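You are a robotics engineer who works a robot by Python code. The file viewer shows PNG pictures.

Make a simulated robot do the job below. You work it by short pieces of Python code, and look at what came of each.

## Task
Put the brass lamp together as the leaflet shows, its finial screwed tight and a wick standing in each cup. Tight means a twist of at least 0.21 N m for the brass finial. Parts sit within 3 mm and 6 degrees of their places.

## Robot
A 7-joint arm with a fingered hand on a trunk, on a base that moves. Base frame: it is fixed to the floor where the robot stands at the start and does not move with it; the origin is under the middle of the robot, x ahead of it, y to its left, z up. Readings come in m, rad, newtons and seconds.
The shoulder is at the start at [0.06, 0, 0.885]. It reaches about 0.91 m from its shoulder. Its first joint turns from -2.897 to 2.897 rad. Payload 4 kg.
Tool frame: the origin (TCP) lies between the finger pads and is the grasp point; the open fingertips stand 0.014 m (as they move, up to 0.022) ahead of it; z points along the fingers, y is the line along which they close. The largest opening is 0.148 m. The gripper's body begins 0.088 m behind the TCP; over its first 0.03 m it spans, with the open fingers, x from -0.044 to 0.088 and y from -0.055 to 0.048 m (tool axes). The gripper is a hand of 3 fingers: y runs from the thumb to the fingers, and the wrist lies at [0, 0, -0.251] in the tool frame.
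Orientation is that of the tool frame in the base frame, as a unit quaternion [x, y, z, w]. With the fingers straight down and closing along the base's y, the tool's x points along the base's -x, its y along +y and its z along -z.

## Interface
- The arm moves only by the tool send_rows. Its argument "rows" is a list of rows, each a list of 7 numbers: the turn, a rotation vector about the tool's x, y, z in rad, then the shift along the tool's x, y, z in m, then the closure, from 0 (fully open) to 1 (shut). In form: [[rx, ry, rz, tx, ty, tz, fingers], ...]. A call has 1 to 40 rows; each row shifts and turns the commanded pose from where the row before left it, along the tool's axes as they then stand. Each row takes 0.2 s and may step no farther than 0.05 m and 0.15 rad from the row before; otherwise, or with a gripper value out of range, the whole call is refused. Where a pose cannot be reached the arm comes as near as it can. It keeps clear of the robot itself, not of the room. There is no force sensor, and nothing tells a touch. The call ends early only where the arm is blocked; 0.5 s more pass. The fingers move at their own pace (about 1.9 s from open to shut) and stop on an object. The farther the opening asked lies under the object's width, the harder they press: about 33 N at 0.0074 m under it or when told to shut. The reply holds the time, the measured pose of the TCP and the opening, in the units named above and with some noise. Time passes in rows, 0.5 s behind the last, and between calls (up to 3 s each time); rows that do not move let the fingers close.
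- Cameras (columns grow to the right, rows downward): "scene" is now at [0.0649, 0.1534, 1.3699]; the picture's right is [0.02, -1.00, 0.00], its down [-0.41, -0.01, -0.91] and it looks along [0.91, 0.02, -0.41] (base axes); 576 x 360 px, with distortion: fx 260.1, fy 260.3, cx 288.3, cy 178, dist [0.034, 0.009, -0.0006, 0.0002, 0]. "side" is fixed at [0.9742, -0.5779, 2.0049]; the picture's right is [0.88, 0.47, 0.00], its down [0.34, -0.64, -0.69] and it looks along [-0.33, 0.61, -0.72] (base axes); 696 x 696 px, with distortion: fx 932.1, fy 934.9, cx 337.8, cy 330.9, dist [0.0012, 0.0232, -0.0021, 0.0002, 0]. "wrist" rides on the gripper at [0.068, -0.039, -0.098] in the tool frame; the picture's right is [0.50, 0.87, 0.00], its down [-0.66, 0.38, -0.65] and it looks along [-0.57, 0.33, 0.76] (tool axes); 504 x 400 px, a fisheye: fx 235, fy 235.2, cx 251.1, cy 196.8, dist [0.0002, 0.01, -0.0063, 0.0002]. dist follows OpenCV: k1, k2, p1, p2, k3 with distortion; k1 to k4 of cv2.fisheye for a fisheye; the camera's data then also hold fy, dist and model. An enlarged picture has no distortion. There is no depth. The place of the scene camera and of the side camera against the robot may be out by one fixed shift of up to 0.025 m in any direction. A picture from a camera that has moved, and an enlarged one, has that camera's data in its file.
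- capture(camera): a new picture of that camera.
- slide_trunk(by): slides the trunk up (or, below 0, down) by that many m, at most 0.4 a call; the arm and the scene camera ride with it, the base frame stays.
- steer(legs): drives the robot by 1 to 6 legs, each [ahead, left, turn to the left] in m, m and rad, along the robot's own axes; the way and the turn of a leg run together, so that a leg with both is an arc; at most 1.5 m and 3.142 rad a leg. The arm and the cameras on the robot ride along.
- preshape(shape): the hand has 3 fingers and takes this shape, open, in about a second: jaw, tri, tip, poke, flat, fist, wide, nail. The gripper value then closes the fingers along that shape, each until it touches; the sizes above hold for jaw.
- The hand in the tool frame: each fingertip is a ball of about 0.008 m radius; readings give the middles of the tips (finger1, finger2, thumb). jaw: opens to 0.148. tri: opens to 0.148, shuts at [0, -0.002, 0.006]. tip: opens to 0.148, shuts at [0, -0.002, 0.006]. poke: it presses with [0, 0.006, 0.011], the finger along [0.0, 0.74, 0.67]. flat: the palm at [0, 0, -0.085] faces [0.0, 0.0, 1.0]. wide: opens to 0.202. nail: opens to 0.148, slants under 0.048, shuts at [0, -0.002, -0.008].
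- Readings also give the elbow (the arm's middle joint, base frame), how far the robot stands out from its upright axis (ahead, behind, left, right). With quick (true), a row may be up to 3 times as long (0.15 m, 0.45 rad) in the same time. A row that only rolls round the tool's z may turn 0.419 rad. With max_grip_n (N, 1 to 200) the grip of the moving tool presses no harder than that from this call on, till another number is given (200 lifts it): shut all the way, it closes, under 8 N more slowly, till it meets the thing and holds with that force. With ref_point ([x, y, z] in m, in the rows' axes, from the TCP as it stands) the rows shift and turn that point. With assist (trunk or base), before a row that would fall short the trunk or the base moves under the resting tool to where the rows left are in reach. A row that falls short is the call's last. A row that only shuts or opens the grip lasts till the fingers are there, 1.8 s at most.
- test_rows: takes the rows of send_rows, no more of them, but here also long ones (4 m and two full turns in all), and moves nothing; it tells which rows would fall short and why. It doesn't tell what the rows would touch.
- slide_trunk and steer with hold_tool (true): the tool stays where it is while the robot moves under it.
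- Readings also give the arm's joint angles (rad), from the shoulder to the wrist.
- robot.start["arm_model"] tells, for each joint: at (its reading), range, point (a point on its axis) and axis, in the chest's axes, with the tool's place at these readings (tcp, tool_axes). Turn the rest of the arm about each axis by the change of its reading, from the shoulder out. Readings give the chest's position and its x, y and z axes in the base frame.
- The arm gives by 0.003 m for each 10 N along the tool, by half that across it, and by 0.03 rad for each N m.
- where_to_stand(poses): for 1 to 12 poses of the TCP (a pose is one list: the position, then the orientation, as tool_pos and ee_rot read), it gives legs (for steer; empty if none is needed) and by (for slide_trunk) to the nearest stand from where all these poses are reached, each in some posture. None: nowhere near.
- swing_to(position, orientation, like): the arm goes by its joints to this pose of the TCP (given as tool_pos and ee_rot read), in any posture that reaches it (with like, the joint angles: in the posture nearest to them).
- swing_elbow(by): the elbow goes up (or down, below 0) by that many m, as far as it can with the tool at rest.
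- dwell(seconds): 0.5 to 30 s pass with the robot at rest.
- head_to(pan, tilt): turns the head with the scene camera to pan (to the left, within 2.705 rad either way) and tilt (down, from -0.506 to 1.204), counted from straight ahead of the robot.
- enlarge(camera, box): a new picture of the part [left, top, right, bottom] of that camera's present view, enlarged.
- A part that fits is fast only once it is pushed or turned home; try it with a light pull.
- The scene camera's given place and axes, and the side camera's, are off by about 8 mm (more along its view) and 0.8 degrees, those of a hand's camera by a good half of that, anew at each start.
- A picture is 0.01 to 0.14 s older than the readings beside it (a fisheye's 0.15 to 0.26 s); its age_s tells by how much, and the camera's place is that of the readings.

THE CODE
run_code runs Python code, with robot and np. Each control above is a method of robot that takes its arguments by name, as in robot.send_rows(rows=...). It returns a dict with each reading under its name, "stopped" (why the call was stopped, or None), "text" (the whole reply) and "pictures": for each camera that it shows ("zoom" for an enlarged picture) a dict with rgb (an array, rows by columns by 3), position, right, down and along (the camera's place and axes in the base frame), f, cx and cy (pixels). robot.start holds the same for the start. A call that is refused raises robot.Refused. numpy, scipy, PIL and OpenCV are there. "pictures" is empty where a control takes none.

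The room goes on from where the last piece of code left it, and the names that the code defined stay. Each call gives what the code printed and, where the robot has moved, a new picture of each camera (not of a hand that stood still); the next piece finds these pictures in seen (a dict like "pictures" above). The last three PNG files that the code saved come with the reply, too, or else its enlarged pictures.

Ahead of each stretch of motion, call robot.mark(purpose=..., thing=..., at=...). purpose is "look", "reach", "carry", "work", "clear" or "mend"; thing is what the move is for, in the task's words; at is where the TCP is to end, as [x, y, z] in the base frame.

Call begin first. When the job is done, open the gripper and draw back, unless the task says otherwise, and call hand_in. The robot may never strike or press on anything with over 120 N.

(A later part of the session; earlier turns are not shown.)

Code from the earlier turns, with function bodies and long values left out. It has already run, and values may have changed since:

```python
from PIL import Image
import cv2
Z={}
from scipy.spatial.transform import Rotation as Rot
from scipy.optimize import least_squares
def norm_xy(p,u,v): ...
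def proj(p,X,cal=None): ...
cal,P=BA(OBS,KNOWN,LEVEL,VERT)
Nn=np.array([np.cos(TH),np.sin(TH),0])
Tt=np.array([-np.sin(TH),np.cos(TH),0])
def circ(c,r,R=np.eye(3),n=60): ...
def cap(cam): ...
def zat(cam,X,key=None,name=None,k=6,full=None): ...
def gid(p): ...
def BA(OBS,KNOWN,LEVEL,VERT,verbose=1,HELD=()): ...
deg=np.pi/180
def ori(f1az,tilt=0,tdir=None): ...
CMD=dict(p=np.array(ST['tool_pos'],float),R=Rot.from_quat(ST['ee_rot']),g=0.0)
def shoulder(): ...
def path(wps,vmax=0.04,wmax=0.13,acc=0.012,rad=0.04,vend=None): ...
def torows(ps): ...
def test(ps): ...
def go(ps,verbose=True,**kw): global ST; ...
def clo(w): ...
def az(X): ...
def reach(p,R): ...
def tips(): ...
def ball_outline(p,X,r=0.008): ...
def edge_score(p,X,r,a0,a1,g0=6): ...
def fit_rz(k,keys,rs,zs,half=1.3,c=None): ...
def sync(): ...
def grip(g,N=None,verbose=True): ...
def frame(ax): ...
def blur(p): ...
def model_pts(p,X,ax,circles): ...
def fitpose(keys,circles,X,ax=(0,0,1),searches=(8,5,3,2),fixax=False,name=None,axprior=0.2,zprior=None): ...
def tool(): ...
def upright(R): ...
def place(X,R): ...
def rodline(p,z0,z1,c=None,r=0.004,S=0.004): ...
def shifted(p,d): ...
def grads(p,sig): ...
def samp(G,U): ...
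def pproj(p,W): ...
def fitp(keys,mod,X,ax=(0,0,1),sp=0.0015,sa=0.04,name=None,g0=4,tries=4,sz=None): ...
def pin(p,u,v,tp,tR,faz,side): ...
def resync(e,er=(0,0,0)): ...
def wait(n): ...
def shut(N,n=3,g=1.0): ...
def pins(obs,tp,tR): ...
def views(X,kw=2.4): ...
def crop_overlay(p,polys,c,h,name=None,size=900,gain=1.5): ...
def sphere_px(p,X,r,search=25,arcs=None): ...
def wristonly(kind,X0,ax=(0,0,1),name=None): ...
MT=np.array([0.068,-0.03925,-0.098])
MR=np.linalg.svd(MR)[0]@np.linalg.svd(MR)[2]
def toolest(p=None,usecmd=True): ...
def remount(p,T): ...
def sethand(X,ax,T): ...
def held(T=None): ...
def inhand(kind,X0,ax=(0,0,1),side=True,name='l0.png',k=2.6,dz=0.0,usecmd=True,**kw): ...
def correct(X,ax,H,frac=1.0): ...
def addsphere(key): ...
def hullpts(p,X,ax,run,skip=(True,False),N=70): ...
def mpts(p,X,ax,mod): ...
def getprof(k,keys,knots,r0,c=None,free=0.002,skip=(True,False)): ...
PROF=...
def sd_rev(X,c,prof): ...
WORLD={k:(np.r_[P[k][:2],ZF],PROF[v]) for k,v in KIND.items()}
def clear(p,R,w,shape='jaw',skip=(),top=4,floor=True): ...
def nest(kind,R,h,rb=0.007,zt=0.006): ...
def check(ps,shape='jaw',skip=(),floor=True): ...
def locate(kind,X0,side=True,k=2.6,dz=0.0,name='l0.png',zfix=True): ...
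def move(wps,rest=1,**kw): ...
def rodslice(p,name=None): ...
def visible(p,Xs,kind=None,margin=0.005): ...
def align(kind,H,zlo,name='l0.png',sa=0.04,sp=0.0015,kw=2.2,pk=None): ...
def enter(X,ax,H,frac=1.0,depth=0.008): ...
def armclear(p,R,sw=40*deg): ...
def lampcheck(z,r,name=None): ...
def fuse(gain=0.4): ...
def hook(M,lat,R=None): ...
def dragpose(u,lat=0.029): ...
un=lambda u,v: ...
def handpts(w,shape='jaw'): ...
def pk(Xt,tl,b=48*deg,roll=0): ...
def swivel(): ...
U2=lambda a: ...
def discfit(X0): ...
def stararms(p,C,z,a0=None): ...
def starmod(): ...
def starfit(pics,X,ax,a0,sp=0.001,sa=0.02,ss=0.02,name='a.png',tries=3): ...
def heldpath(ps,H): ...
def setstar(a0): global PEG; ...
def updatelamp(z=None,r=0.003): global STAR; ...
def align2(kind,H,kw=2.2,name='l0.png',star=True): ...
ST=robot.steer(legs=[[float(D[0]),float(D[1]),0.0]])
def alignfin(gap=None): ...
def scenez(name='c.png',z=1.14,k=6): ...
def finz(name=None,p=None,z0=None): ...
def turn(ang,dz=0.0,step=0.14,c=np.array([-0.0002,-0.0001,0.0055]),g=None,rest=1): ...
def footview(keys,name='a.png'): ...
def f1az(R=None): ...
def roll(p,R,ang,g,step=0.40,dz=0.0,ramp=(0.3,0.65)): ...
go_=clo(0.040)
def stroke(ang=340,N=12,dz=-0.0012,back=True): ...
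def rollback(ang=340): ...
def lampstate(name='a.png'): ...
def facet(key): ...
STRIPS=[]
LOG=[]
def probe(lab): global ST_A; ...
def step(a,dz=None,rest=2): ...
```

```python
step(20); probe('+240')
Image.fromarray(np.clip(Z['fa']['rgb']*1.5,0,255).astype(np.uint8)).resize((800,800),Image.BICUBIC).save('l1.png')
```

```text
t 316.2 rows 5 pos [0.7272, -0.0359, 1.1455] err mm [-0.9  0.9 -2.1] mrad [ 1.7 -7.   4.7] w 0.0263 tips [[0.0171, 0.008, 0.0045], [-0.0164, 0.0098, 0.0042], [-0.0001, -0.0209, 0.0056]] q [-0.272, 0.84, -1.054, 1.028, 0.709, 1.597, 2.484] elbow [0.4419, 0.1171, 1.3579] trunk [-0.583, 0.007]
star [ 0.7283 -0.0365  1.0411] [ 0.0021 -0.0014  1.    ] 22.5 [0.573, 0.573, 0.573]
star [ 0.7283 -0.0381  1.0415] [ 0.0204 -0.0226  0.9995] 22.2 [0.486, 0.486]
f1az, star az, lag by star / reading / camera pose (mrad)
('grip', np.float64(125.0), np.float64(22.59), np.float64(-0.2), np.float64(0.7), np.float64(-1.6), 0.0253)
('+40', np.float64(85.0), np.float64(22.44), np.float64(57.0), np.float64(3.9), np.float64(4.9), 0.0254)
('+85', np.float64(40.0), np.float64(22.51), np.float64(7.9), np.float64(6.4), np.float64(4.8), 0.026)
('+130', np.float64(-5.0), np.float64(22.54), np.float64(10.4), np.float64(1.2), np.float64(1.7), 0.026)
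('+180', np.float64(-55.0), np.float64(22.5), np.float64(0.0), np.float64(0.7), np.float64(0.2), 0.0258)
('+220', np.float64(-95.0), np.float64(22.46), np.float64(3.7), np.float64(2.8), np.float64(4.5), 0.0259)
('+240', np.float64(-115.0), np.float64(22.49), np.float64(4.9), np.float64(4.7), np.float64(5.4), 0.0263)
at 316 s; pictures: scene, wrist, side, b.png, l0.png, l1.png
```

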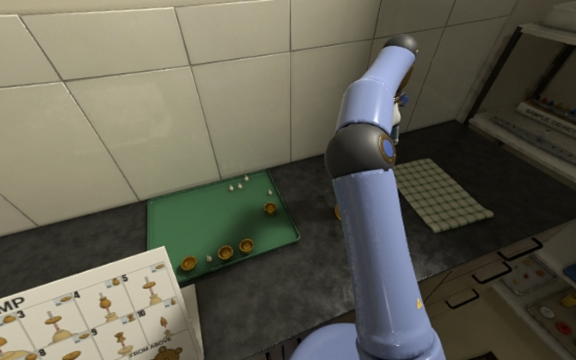

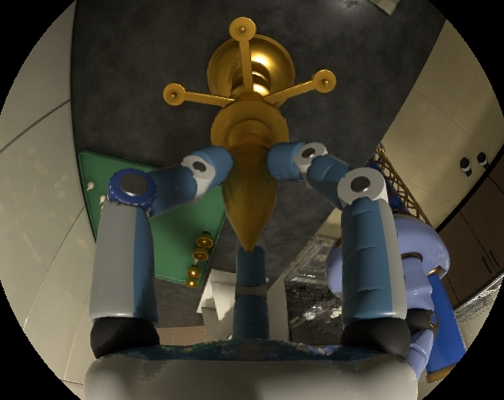

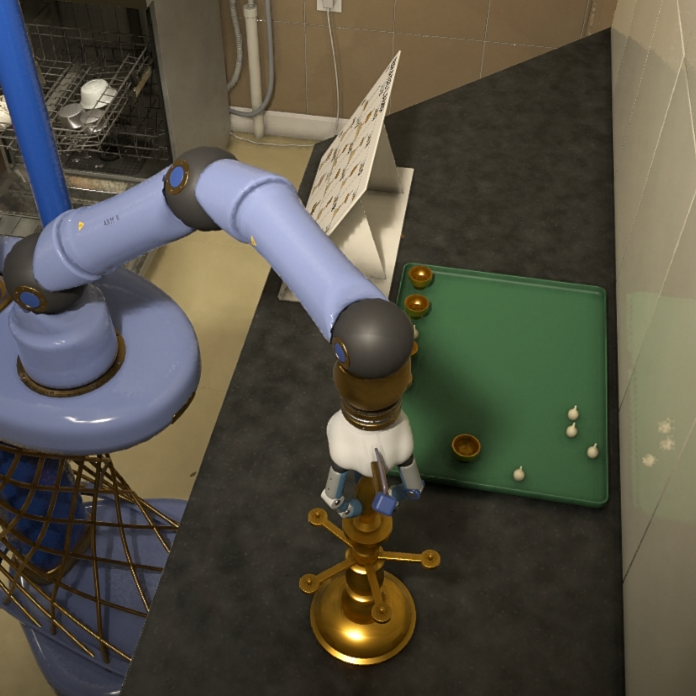

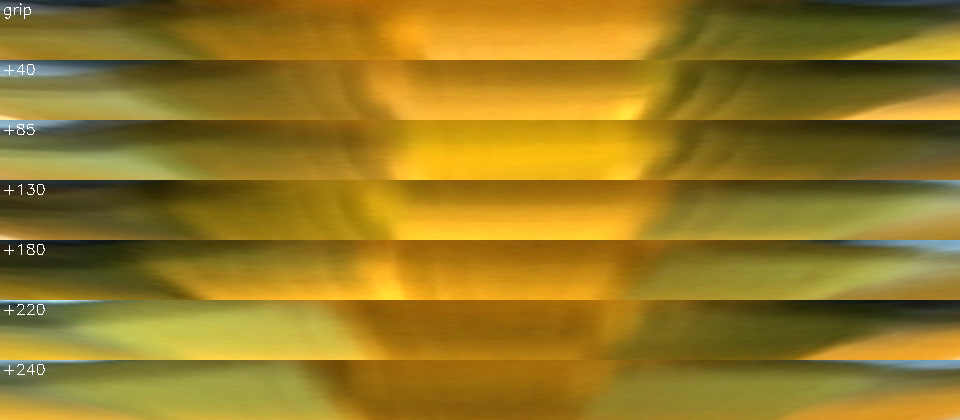

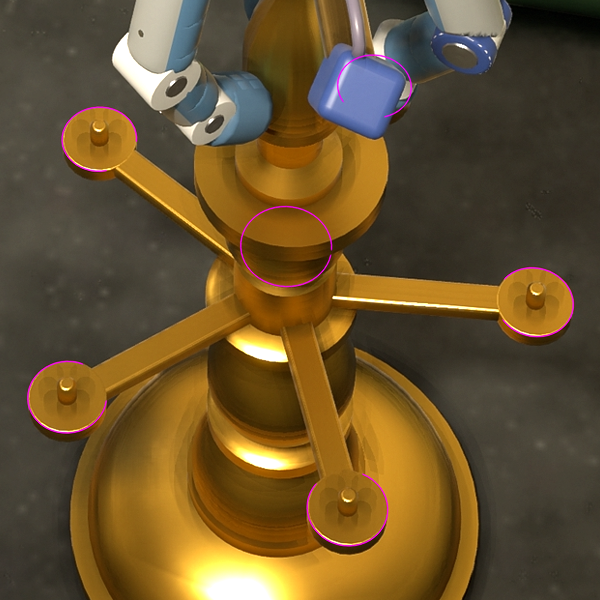

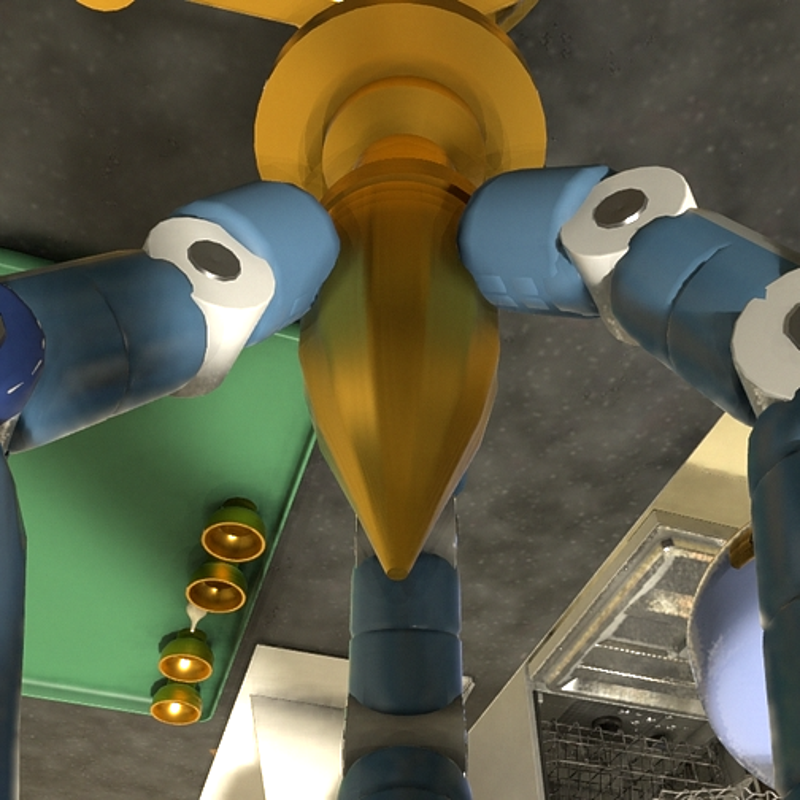

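```python
shut(33,n=1); step(22); probe('+262')
Image.fromarray(np.clip(Z['fa']['rgb']*1.5,0,255).astype(np.uint8)).resize((800,800),Image.BICUBIC).save('l1.png')
```

```text
t 316.7 rows 1 pos [0.7273, -0.0358, 1.1453] err mm [-0.8  1.  -2.3] mrad [ 3.1 -5.5  4.7] w 0.026 tips [[0.0171, 0.008, 0.0045], [-0.0164, 0.0098, 0.0042], [0.0001, -0.0197, 0.0052]] q [-0.272, 0.84, -1.054, 1.028, 0.709, 1.597, 2.484] elbow [0.4419, 0.1171, 1.3579] trunk [-0.583, 0.007]
t 317.8 rows 5 pos [0.7276, -0.0358, 1.1451] err mm [-0.5  1.  -2.4] mrad [ 2.4 -3.2 10.1] w 0.0261 tips [[0.0171, 0.008, 0.0045], [-0.0164, 0.0098, 0.0042], [0.0001, -0.0197, 0.0052]] q [-0.284, 0.864, -1.105, 1.023, 0.752, 1.618, 2.845] elbow [0.4475, 0.1176, 1.3568] trunk [-0.583, 0.007]
star [ 0.7284 -0.0368  1.0416] [-0.0009 -0.0021  1.    ] 22.4 [0.569, 0.569, 0.569]
star [ 0.7273 -0.0374  1.0401] [-0.0083  0.0087  0.9999] 22.0 [0.514, 0.514]
f1az, star az, lag by star / reading / camera pose (mrad)
('grip', np.float64(125.0), np.float64(22.59), np.float64(-0.2), np.float64(0.7), np.float64(-1.6), 0.0253)
('+40', np.float64(85.0), np.float64(22.44), np.float64(57.0), np.float64(3.9), np.float64(4.9), 0.0254)
('+85', np.float64(40.0), np.float64(22.51), np.float64(7.9), np.float64(6.4), np.float64(4.8), 0.026)
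('+130', np.float64(-5.0), np.float64(22.54), np.float64(10.4), np.float64(1.2), np.float64(1.7), 0.026)
('+180', np.float64(-55.0), np.float64(22.5), np.float64(0.0), np.float64(0.7), np.float64(0.2), 0.0258)
('+220', np.float64(-95.0), np.float64(22.46), np.float64(3.7), np.float64(2.8), np.float64(4.5), 0.0259)
('+240', np.float64(-115.0), np.float64(22.49), np.float64(4.9), np.float64(4.7), np.float64(5.4), 0.0263)
('+262', np.float64(-137.0), np.float64(22.38), np.float64(7.3), np.float64(10.1), np.float64(10.8), 0.0261)
at 318 s; pictures: scene, wrist, side, b.png, l0.png, l1.png
```

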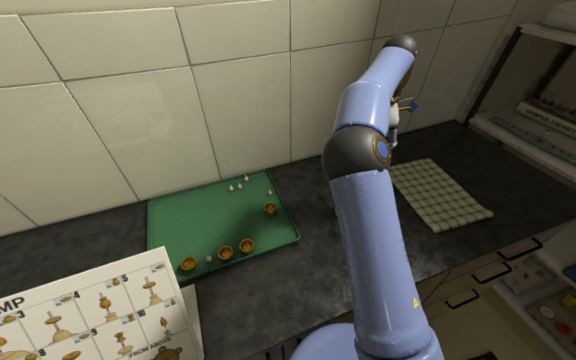

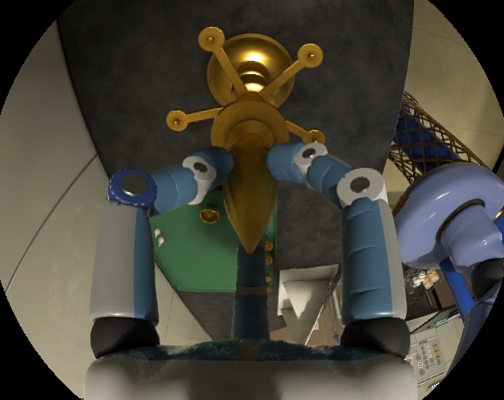

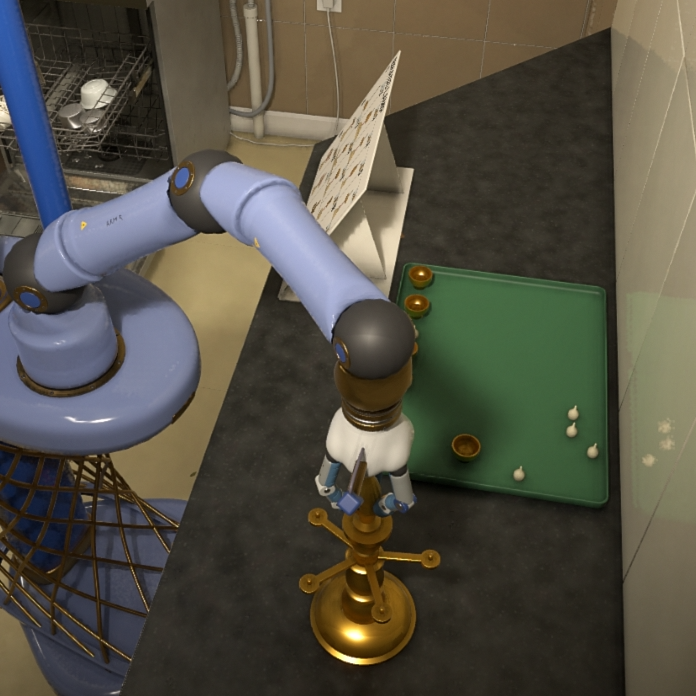

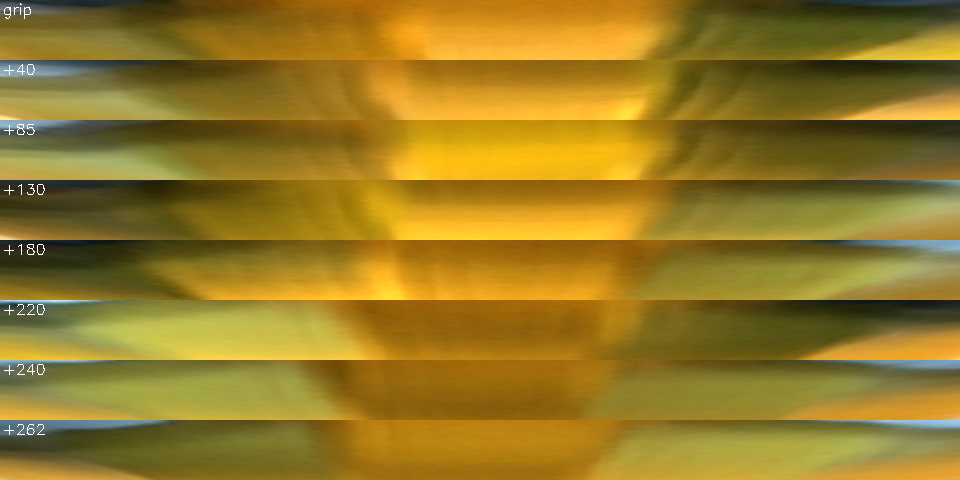

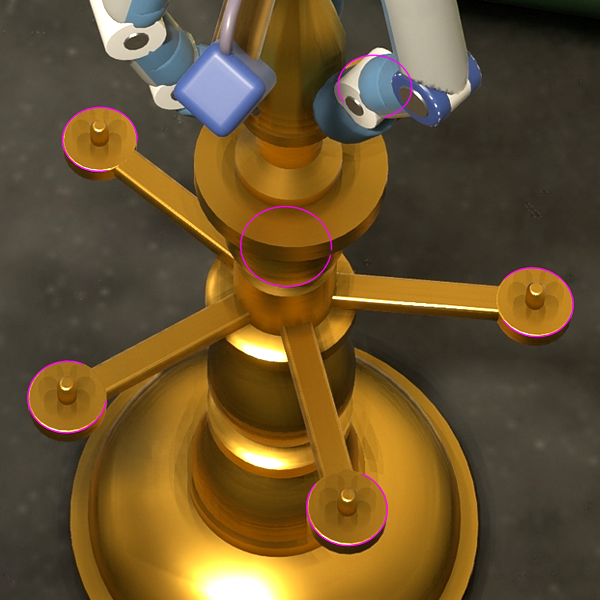

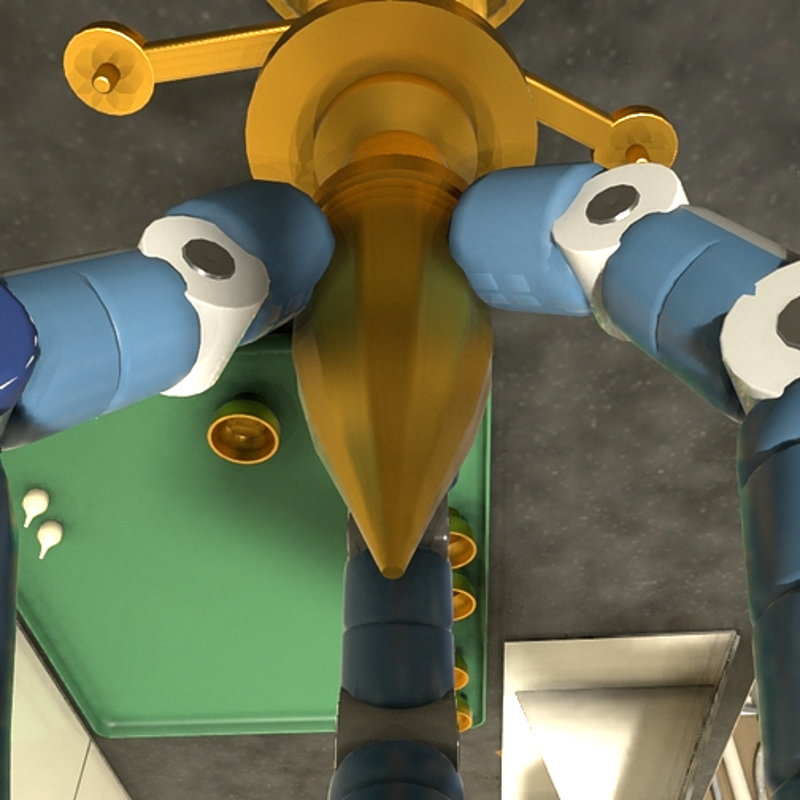

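```python
def rotbetween(p,q):
    "turn of the hand about its z (mrad, clockwise from above) between two full wrist pictures, from the far background"
    g=lambda a:cv2.createCLAHE(3.0,(6,6)).apply(cv2.cvtColor(a['rgb'],cv2.COLOR_RGB2GRAY)); A,B=g(p),g(q)
    m=np.zeros(A.shape,np.uint8); cv2.circle(m,(251,197),235,255,-1); m[125:,70:420]=0; m[:135,150:345]=0
    u=cv2.goodFeaturesToTrack(A,300,0.01,6,mask=m); v,st,_=cv2.calcOpticalFlowPyrLK(A,B,u,None,winSize=(17,17),maxLevel=2); u=u[st[:,0]==1,0]; v=v[st[:,0]==1,0]
    ry=lambda U:np.array([MR@np.append(norm_xy(p,*x),1) for x in U]); a,b=ry(u),ry(v); a/=np.linalg.norm(a,axis=1)[:,None]; b/=np.linalg.norm(b,axis=1)[:,None]
    dist=np.where(a[:,2]>0.45,0.385/np.maximum(a[:,2],0.1),1.2)
    X=MT+a*dist[:,None]
    def res(x):
        Y=Rot.from_rotvec(x[:3]).inv().apply(X-x[3:])-MT; Y/=np.linalg.norm(Y,axis=1)[:,None]; return np.r_[(Y-b).ravel()*1e3,x[3:]*1e3*1.0]
    s=least_squares(res,np.zeros(6),loss='soft_l1',f_scale=0.5,x_scale=1e-3); print('features',len(u),'rot mrad',(s.x[:3]*1e3).round(2),'shift mm',(s.x[3:]*1e3).round(2),'rms',np.median(np.abs(s.fun)).round(2)); return s.x
def release_measure():
    A=cap('wrist'); q0=np.array(ST['joint angles'])
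    go([(CMD['p'].copy(),CMD['R'],go_)]*2,max_grip_n=200); B=cap('wrist'); print('dq',np.array(ST['joint angles'])-q0)
    x=rotbetween(A,B); print('twist N m',round(x[2]/0.03,3)); return x
release_measure()
```

```text
t 319.2 rows 2 pos [0.7271, -0.0354, 1.1465] err mm [-1.   1.4 -1. ] mrad [ 2.8 -0.4  5.7] w 0.0396 tips [[0.0237, 0.0133, 0.0051], [-0.0237, 0.0132, 0.0062], [-0.0001, -0.0283, 0.0059]] q [-0.283, 0.864, -1.107, 1.018, 0.752, 1.621, 2.852] elbow [0.4458, 0.1155, 1.3524] trunk [-0.583, 0.007]
dq [ 0.001  0.    -0.002 -0.005  0.     0.003  0.007]
features 103 rot mrad [0.1  0.98 5.26] shift mm [-0.19  0.5  -0.38] rms 0.38
twist N m 0.175
at 319 s; pictures: scene, wrist, side
```

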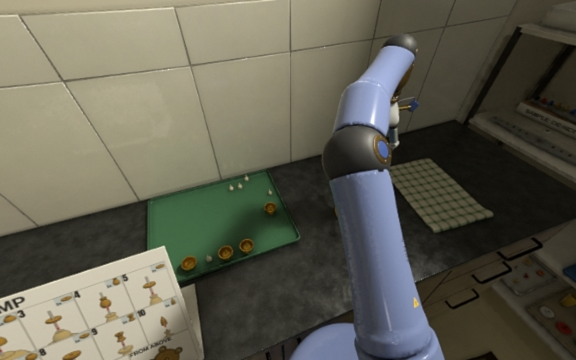

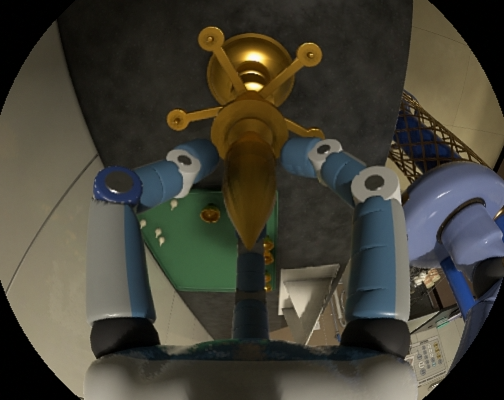

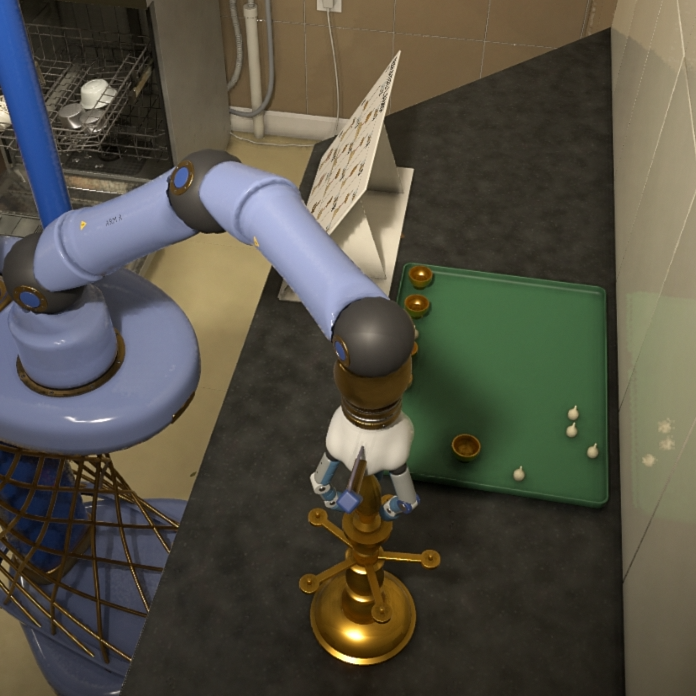

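```python
rollback(150); Pc=CMD['p'].copy(); STRIPS.clear(); LOG.clear()
go([(Pc,CMD['R'],1.0)]*3,max_grip_n=33); probe('grip')
step(30,dz=-0.003); probe('+30')
```

```text
t 321.8 rows 11 pos [0.7267, -0.0352, 1.147] err mm [-1.4  1.6 -0.5] mrad [ 2.6 -1.1  7.5] w 0.0396 tips [[0.0237, 0.0133, 0.0051], [-0.0237, 0.0132, 0.0062], [-0.0001, -0.0283, 0.0059]] q [-0.112, 0.721, -0.637, 1.012, 0.407, 1.522, 0.398] elbow [0.4234, 0.0812, 1.3826] trunk [-0.583, 0.007]
t 323.4 rows 3 pos [0.7267, -0.0357, 1.1461] err mm [-1.4  1.1 -1.4] mrad [ 2.6 -1.1  5.7] w 0.0257 tips [[0.0172, 0.0079, 0.0058], [-0.0157, 0.01, 0.0056], [0.0005, -0.018, 0.0057]] q [-0.112, 0.721, -0.637, 1.014, 0.407, 1.518, 0.398] elbow [0.4234, 0.0812, 1.3826] trunk [-0.583, 0.007]
star [ 0.7282 -0.0365  1.041 ] [ 0.0023 -0.0019  1.    ] 22.5 [0.565, 0.565, 0.565]
star [ 0.7283 -0.0358  1.041 ] [-0.012   0.0582  0.9982] 21.8 [0.596, 0.586]
f1az, star az, lag by star / reading / camera pose (mrad)
('grip', np.float64(13.0), np.float64(22.5), np.float64(11.5), np.float64(5.7), np.float64(6.7), 0.0257)
t 324.7 rows 6 pos [0.7252, -0.0375, 1.1452] err mm [-2.9 -0.7  0.7] mrad [ 4.9 -7.5  7.7] w 0.0251 tips [[0.0199, 0.0069, 0.0055], [-0.0127, 0.0119, 0.005], [0.0005, -0.0196, 0.0058]] q [-0.152, 0.735, -0.723, 1.028, 0.466, 1.52, 0.887] elbow [0.4244, 0.0879, 1.382] trunk [-0.583, 0.007]
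star [ 0.7282 -0.0361  1.0404] [0.0046 0.0008 1.    ] 22.5 [0.562, 0.561, 0.56]
star [ 0.7297 -0.0369  1.0365] [-0.0023  0.0118  0.9999] 21.5 [0.595, 0.595]
f1az, star az, lag by star / reading / camera pose (mrad)
('grip', np.float64(13.0), np.float64(22.5), np.float64(11.5), np.float64(5.7), np.float64(6.7), 0.0257)
('+30', np.float64(-17.0), np.float64(22.52), np.float64(18.0), np.float64(7.7), np.float64(8.4), 0.0251)
at 325 s; pictures: scene, wrist, side, b.png, l0.png, l1.png
```

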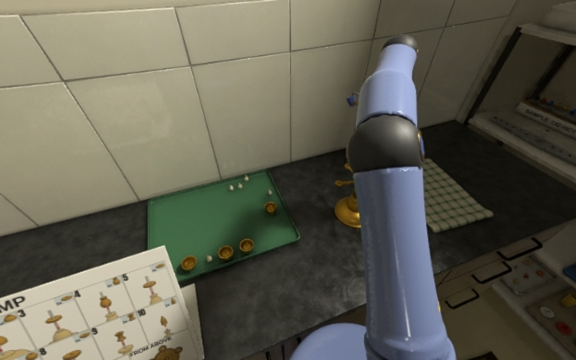

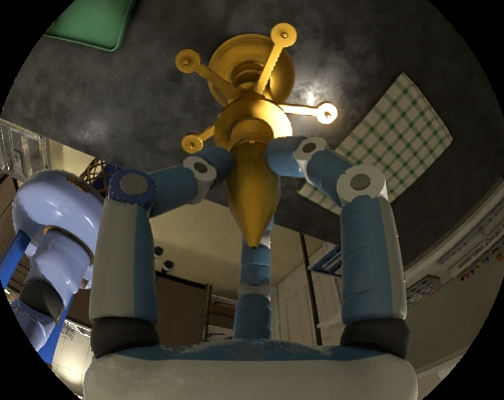

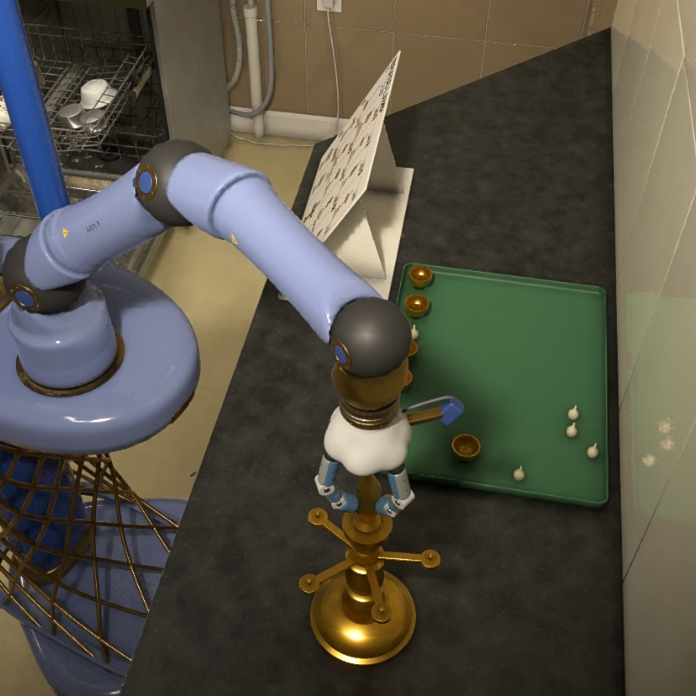

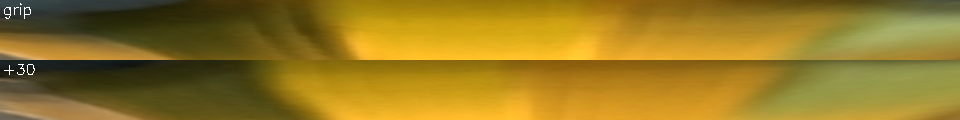

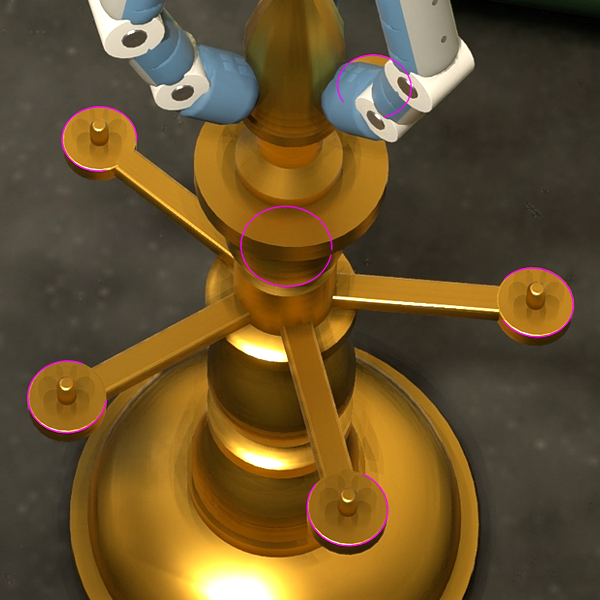

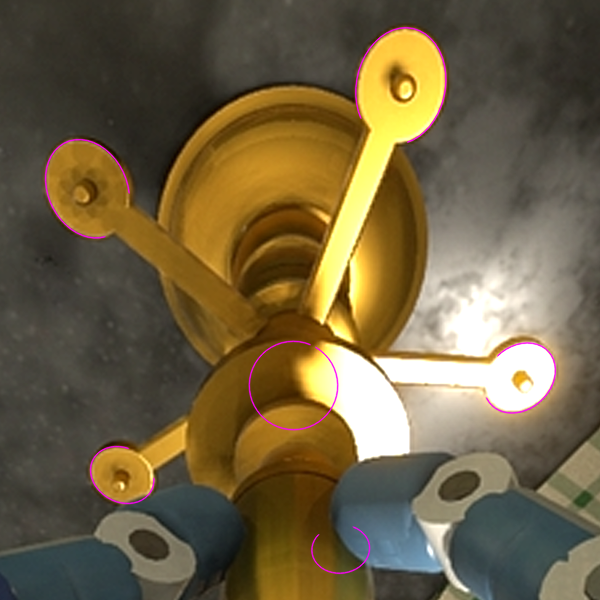

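```python
zat('side',np.r_[P['rodtop'][:2],1.155],'s_t1',k=6)
step(22,dz=-0.0003); probe('+52')
zat('side',np.r_[P['rodtop'][:2],1.155],'s_t2',k=6)
Image.fromarray(np.hstack([crop_overlay(Z[k],[],proj(Z[k],np.r_[P['rodtop'][:2],1.15]),150,size=500,gain=2) for k in('s_t1','s_t2')])).save('l1.png')
```

```text
t 326.0 rows 5 pos [0.7273, -0.035, 1.1473] err mm [-0.8  1.8  3.1] mrad [ 1.4 -8.1 19. ] w 0.0254 tips [[0.0177, 0.0088, 0.0049], [-0.0147, 0.011, 0.0055], [-0.0004, -0.0178, 0.0037]] q [-0.194, 0.761, -0.824, 1.028, 0.534, 1.538, 1.227] elbow [0.4264, 0.0974, 1.3757] trunk [-0.583, 0.007]
star [ 0.7284 -0.0366  1.0413] [ 0.0008 -0.0015  1.    ] 22.3 [0.556, 0.556, 0.556]
star [ 0.7276 -0.0382  1.0352] [-0.0407 -0.0212  0.9989] 21.1 [0.502, 0.501]
f1az, star az, lag by star / reading / camera pose (mrad)
('grip', np.float64(13.0), np.float64(22.5), np.float64(11.5), np.float64(5.7), np.float64(6.7), 0.0257)
('+30', np.float64(-17.0), np.float64(22.52), np.float64(18.0), np.float64(7.7), np.float64(8.4), 0.0251)
('+52', np.float64(-39.0), np.float64(22.27), np.float64(21.3), np.float64(19.0), np.float64(18.0), 0.0254)
at 326 s; pictures: scene, wrist, side, b.png, l0.png, l1.png
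```

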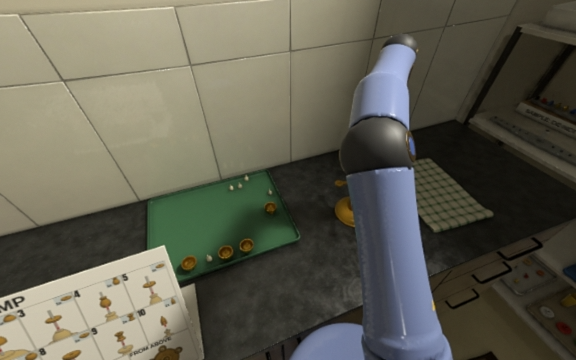

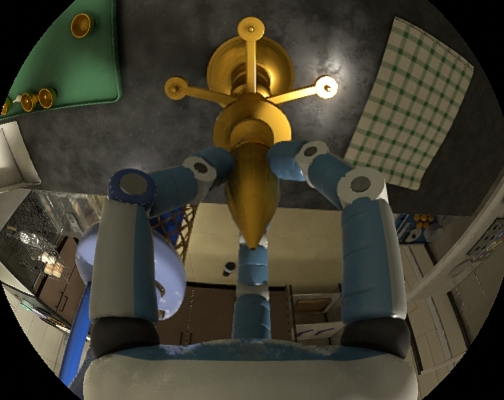

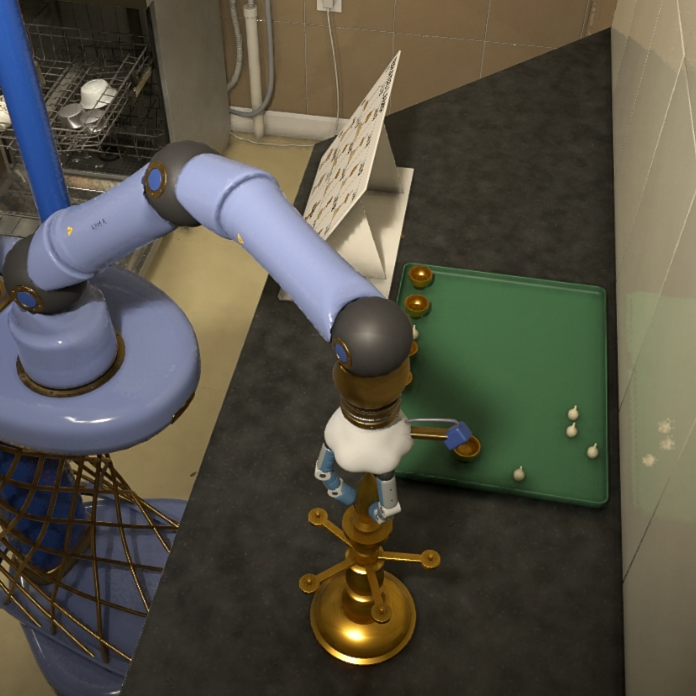

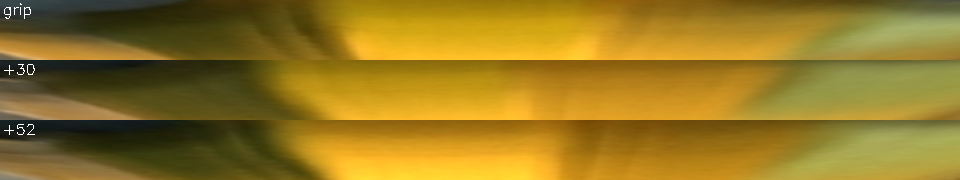

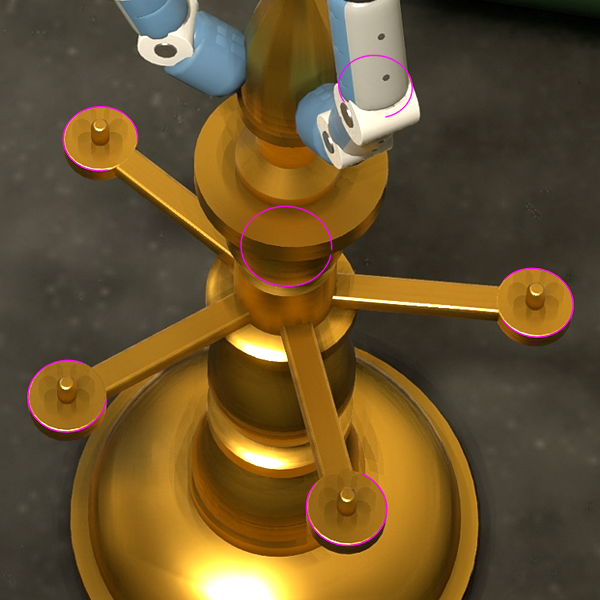

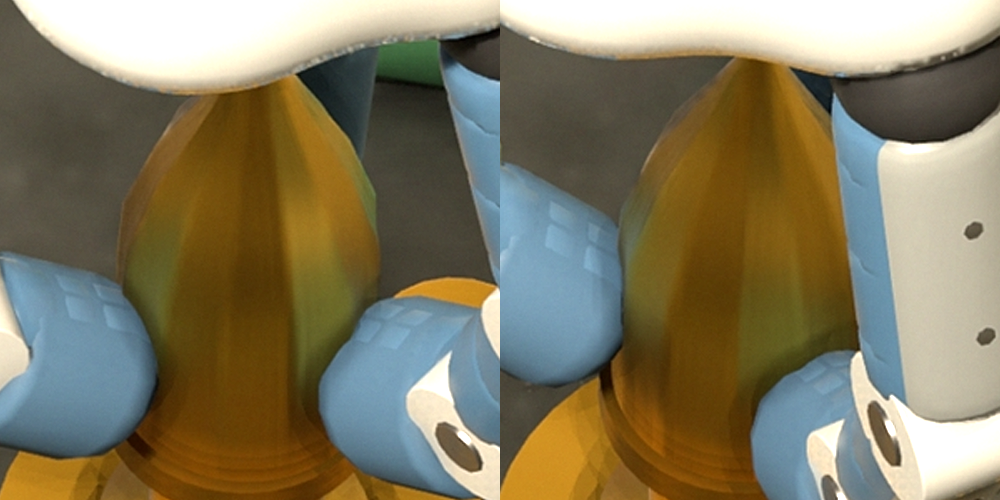

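```python
release_measure()
X_,a_,a0=lampstate('l0.png')
s=zat('side',np.r_[P['rodtop'][:2],1.155],'s_t3',k=6)
Image.fromarray(np.hstack([crop_overlay(Z[k],[],proj(Z[k],np.r_[P['rodtop'][:2],1.15]),150,size=500,gain=2) for k in('s_t2','s_t3')])).save('l1.png')
for k in ['cupA','cupB','cupC','cupD','cupE','w1','w2','w3','w4','w5']: print(k,P[k],round(P[k]@Nn,3),round(P[k]@Tt,3),round(np.linalg.norm((P[k]-shoulder())[:2]),3),round(az(P[k])/deg,1))
print(shoulder())
```

```text
t 327.4 rows 2 pos [0.7274, -0.0351, 1.1422] err mm [-0.7  1.7 -2. ] mrad [ 3.8 -2.3  4.9] w 0.0406 tips [[0.0237, 0.0138, 0.0055], [-0.0233, 0.014, 0.0071], [0.0006, -0.0287, 0.0064]] q [-0.194, 0.764, -0.824, 1.031, 0.538, 1.536, 1.237] elbow [0.4333, 0.0947, 1.3715] trunk [-0.583, 0.007]
dq [ 0.     0.003  0.     0.003  0.004 -0.002  0.01 ]
features 300 rot mrad [ 1.1  -5.96 13.34] shift mm [0.87 0.32 3.2 ] rms 0.27
twist N m 0.445
star [ 0.7283 -0.0366  1.0411] [ 0.0011 -0.0026  1.    ] 22.3 [0.554, 0.554, 0.554]
cupA [0.5339 0.5767 0.8927] 0.678 0.397 0.614 54.6
cupB [0.5584 0.5065 0.8927] 0.682 0.322 0.574 48.5
cupC [0.584  0.4033 0.8928] 0.676 0.216 0.521 38.9
cupD [0.6028 0.3407 0.8928] 0.676 0.151 0.5 31.9
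cupE [0.7493 0.2642 0.8927] 0.794 0.035 0.601 18.2
w1 [0.8711 0.4152 0.8917] 0.954 0.144 0.771 26.1
w2 [0.8795 0.3818 0.8917] 0.953 0.11 0.765 23.5
w3 [0.92   0.3585 0.8917] 0.984 0.076 0.793 20.8
w4 [0.8356 0.2667 0.8918] 0.877 0.012 0.684 16.1
w5 [0.5772 0.4561 0.8917] 0.685 0.269 0.55 43.6
[0.1785 0.0766 1.1471]
at 327 s; pictures: scene, wrist, side, l0.png, l1.png
```

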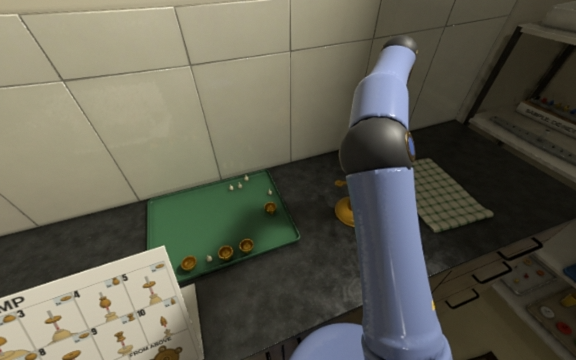

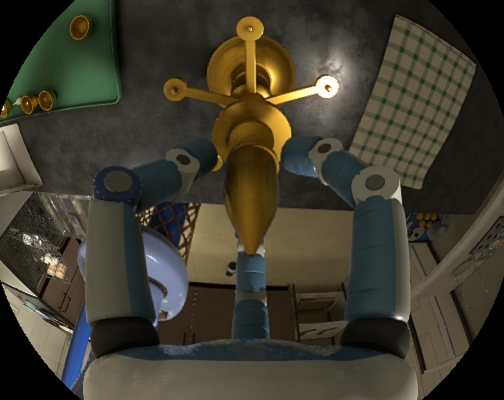

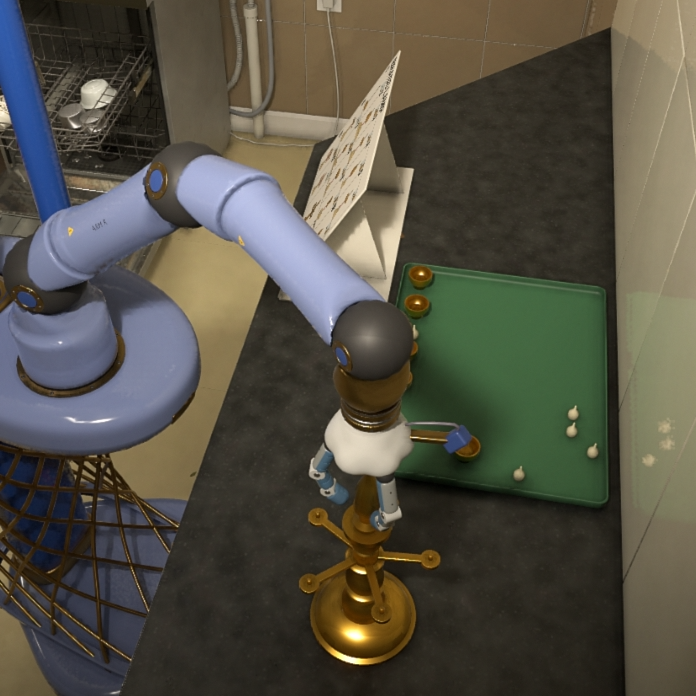

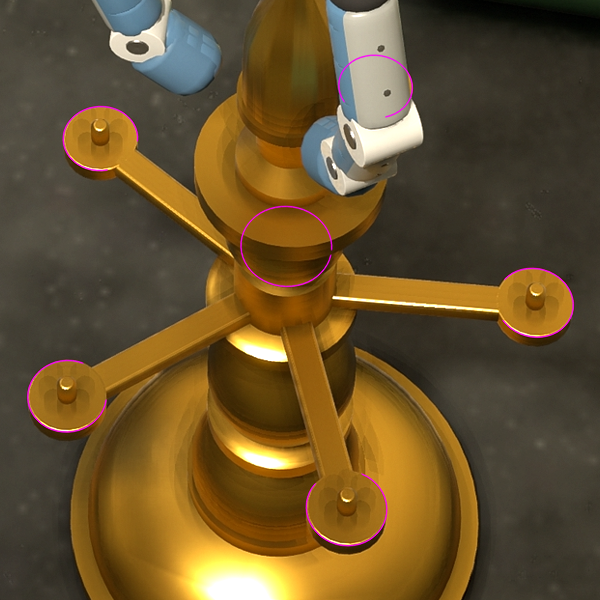

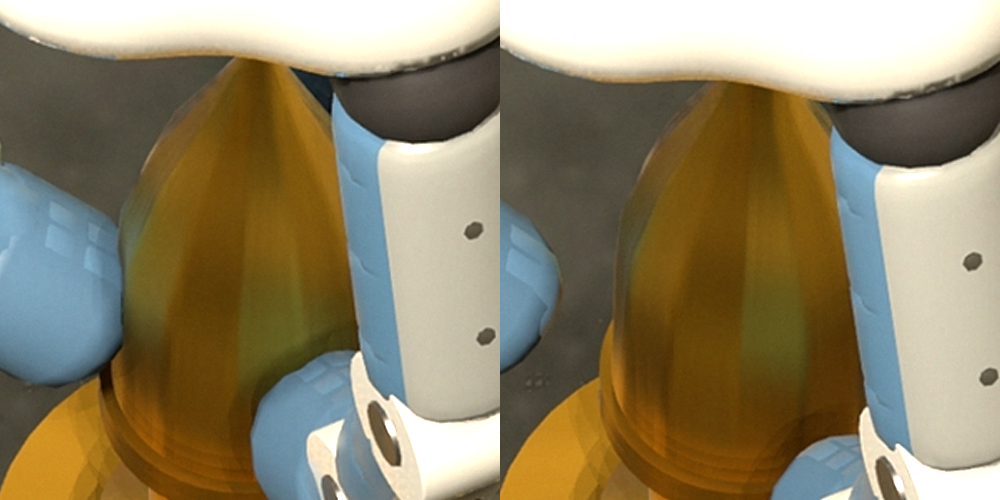

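```python
P['rodtop']=np.array([0.7281,-0.0361,1.1419]); SC=np.array([0.7282,-0.0364]); ZS=1.0407-0.0263
def setstar(a0):
    global PEG,AK
    AK=[a0+72*k for k in range(5)]; PEG=[np.r_[SC,ZS]+0.078*U2(a) for a in AK]
    WORLD['L_hub']=(np.r_[SC,ZS],PROF['hub'])
    for k in range(5):
        WORLD['L_pad%d'%k]=(PEG[k],PROF['pad'])
        for j,r in enumerate((0.022,0.032,0.042,0.052,0.062)): WORLD['L_arm%d_%d'%(k,j)]=(np.r_[SC,ZS]+r*U2(AK[k]),[(0.006,0),(0.006,0.0055)])
setstar(22.3); WORLD['L_fin']=(np.r_[P['rodtop'][:2],1.1263],PROF['fin'])
for k in range(5):
    G=PEG[k]+[0,0,0.0055+0.031]
    print(k,G,round(reach(G+[0,0,0.02],ori(0)),3),[(round(f),clear(G,ori(f*deg),0.052,top=2,floor=False)) for f in (AK[k]-15,AK[k],AK[k]+15)],[(round(f),clear(G,ori(f*deg),0.052,top=1,floor=False)) for f in (AK[k]-135,AK[k]-120,AK[k]-105)])
for c in 'EDCBA':
    C=WORLD['cup'+c][0]; G=np.r_[C[:2],0.863+0.031]
    print(c,[(f,clear(G,ori(f*deg),0.052,skip=('cup'+c,),top=1,floor=False)[0][:2]) for f in range(-60,61,15)],armclear(G,ori(0),25*deg))
s=zat('side',P['cupE'],'cE',k=6); C=P['cupE']; Cb_=C-[0,0,0.0293]
crop_overlay(s,[(circ(Cb_+[0,0,h],r),col) for h,r,col in[(0.0293,0.021,(255,0,255)),(0.0293,0.0185,(255,0,255)),(0.021,0.021,(0,255,255)),(0.014,0.018,(255,255,0)),(0.0,0.0117,(255,0,255))]],proj(s,C-[0,0,0.012]),110,'a.png',gain=2);
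s=zat('scene',P['cupD'],'cD',k=6); C=P['cupD']; Cb_=C-[0,0,0.0293]
crop_overlay(s,[],proj(s,C-[0,0,0.012]),110,'b.png',gain=2);
```

```text
0 [ 0.8004 -0.0068  1.0509] 0.651 [(7, [('L_dish', 15.9, 'f2.1'), ('L_fin', 16.8, 'palm')]), (22, [('L_fin', 8.9, 'palm'), ('L_spool', 14.8, 'palm')]), (37, [('L_fin', 1.9, 'palm'), ('L_spool', 10.8, 'palm')])] [(-113, [('L_fin', 13.0, 'palm')]), (-98, [('L_fin', 15.5, 'palm')]), (-83, [('L_fin', 12.8, 'palm')])]
1 [0.7224 0.0414 1.0509] 0.572 [(79, [('L_dish', 15.5, 'f2.1'), ('L_fin', 16.5, 'palm')]), (94, [('L_fin', 8.8, 'palm'), ('L_spool', 14.6, 'palm')]), (109, [('L_fin', 1.6, 'palm'), ('L_spool', 10.6, 'palm')])] [(-41, [('L_fin', 12.6, 'palm')]), (-26, [('L_fin', 15.2, 'palm')]), (-11, [('L_fin', 12.6, 'palm')])]
2 [ 0.6524 -0.0179  1.0509] 0.514 [(151, [('L_dish', 15.3, 'f2.1'), ('L_fin', 16.8, 'palm')]), (166, [('L_fin', 9.1, 'palm'), ('L_spool', 14.9, 'palm')]), (181, [('L_fin', 1.8, 'palm'), ('L_spool', 10.7, 'palm')])] [(31, [('L_fin', 12.7, 'palm')]), (46, [('L_fin', 15.3, 'palm')]), (61, [('L_fin', 12.8, 'palm')])]
3 [ 0.6872 -0.1028  1.0509] 0.567 [(223, [('L_dish', 15.6, 'f2.1'), ('L_fin', 17.1, 'palm')]), (238, [('L_fin', 9.4, 'palm'), ('L_spool', 15.1, 'palm')]), (253, [('L_fin', 2.2, 'palm'), ('L_spool', 10.9, 'palm')])] [(103, [('L_fin', 13.1, 'palm')]), (118, [('L_fin', 15.7, 'palm')]), (133, [('L_fin', 13.2, 'palm')])]
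4 [ 0.7786 -0.0959  1.0509] 0.648 [(295, [('L_dish', 16.0, 'f2.1'), ('L_fin', 17.1, 'palm')]), (310, [('L_fin', 9.3, 'palm'), ('L_spool', 15.1, 'palm')]), (325, [('L_fin', 2.2, 'palm'), ('L_spool', 11.0, 'palm')])] [(175, [('L_fin', 13.2, 'palm')]), (190, [('L_fin', 15.8, 'palm')]), (205, [('L_fin', 13.2, 'palm')])]
E [(-60, ('rim', 11.4)), (-45, ('rim', 13.6)), (-30, ('rim', 17.8)), (-15, ('rim', 24.1)), (0, ('rim', 19.2)), (15, ('rim', 14.5)), (30, ('rim', 11.8)), (45, ('rim', 10.7)), (60, ('rim', 11.4))] 224
D [(-60, ('rim', 4.5)), (-45, ('rim', 4.6)), (-30, ('cupC', -1.3)), (-15, ('cupC', -4.3)), (0, ('cupC', -2.5)), (15, ('cupC', 4.9)), (30, ('rim', 5.7)), (45, ('rim', 4.5)), (60, ('rim', 4.5))] 130
C [(-60, ('cupD', -2.5)), (-45, ('rim', 4.5)), (-30, ('w5', 3.1)), (-15, ('w5', 3.2)), (0, ('rim', 5.2)), (15, ('cupD', 7.1)), (30, ('cupD', -1.3)), (45, ('cupD', -4.3)), (60, ('cupD', -2.5))] 78
B [(-60, ('leaflet', -10.5)), (-45, ('leaflet', -10.5)), (-30, ('leaflet', -5.4)), (-15, ('cupA', 1.8)), (0, ('leaflet', 1.4)), (15, ('leaflet', -5.1)), (30, ('leaflet', -8.0)), (45, ('leaflet', -5.8)), (60, ('leaflet', -10.5))] 23
A [(-60, ('leaflet', -10.5)), (-45, ('leaflet', -10.5)), (-30, ('leaflet', -10.5)), (-15, ('leaflet', -10.1)), (0, ('leaflet', -1.7)), (15, ('leaflet', -8.0)), (30, ('leaflet', -8.0)), (45, ('leaflet', -8.2)), (60, ('leaflet', -10.5))] 15
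at 327 s; pictures: a.png, b.png
```

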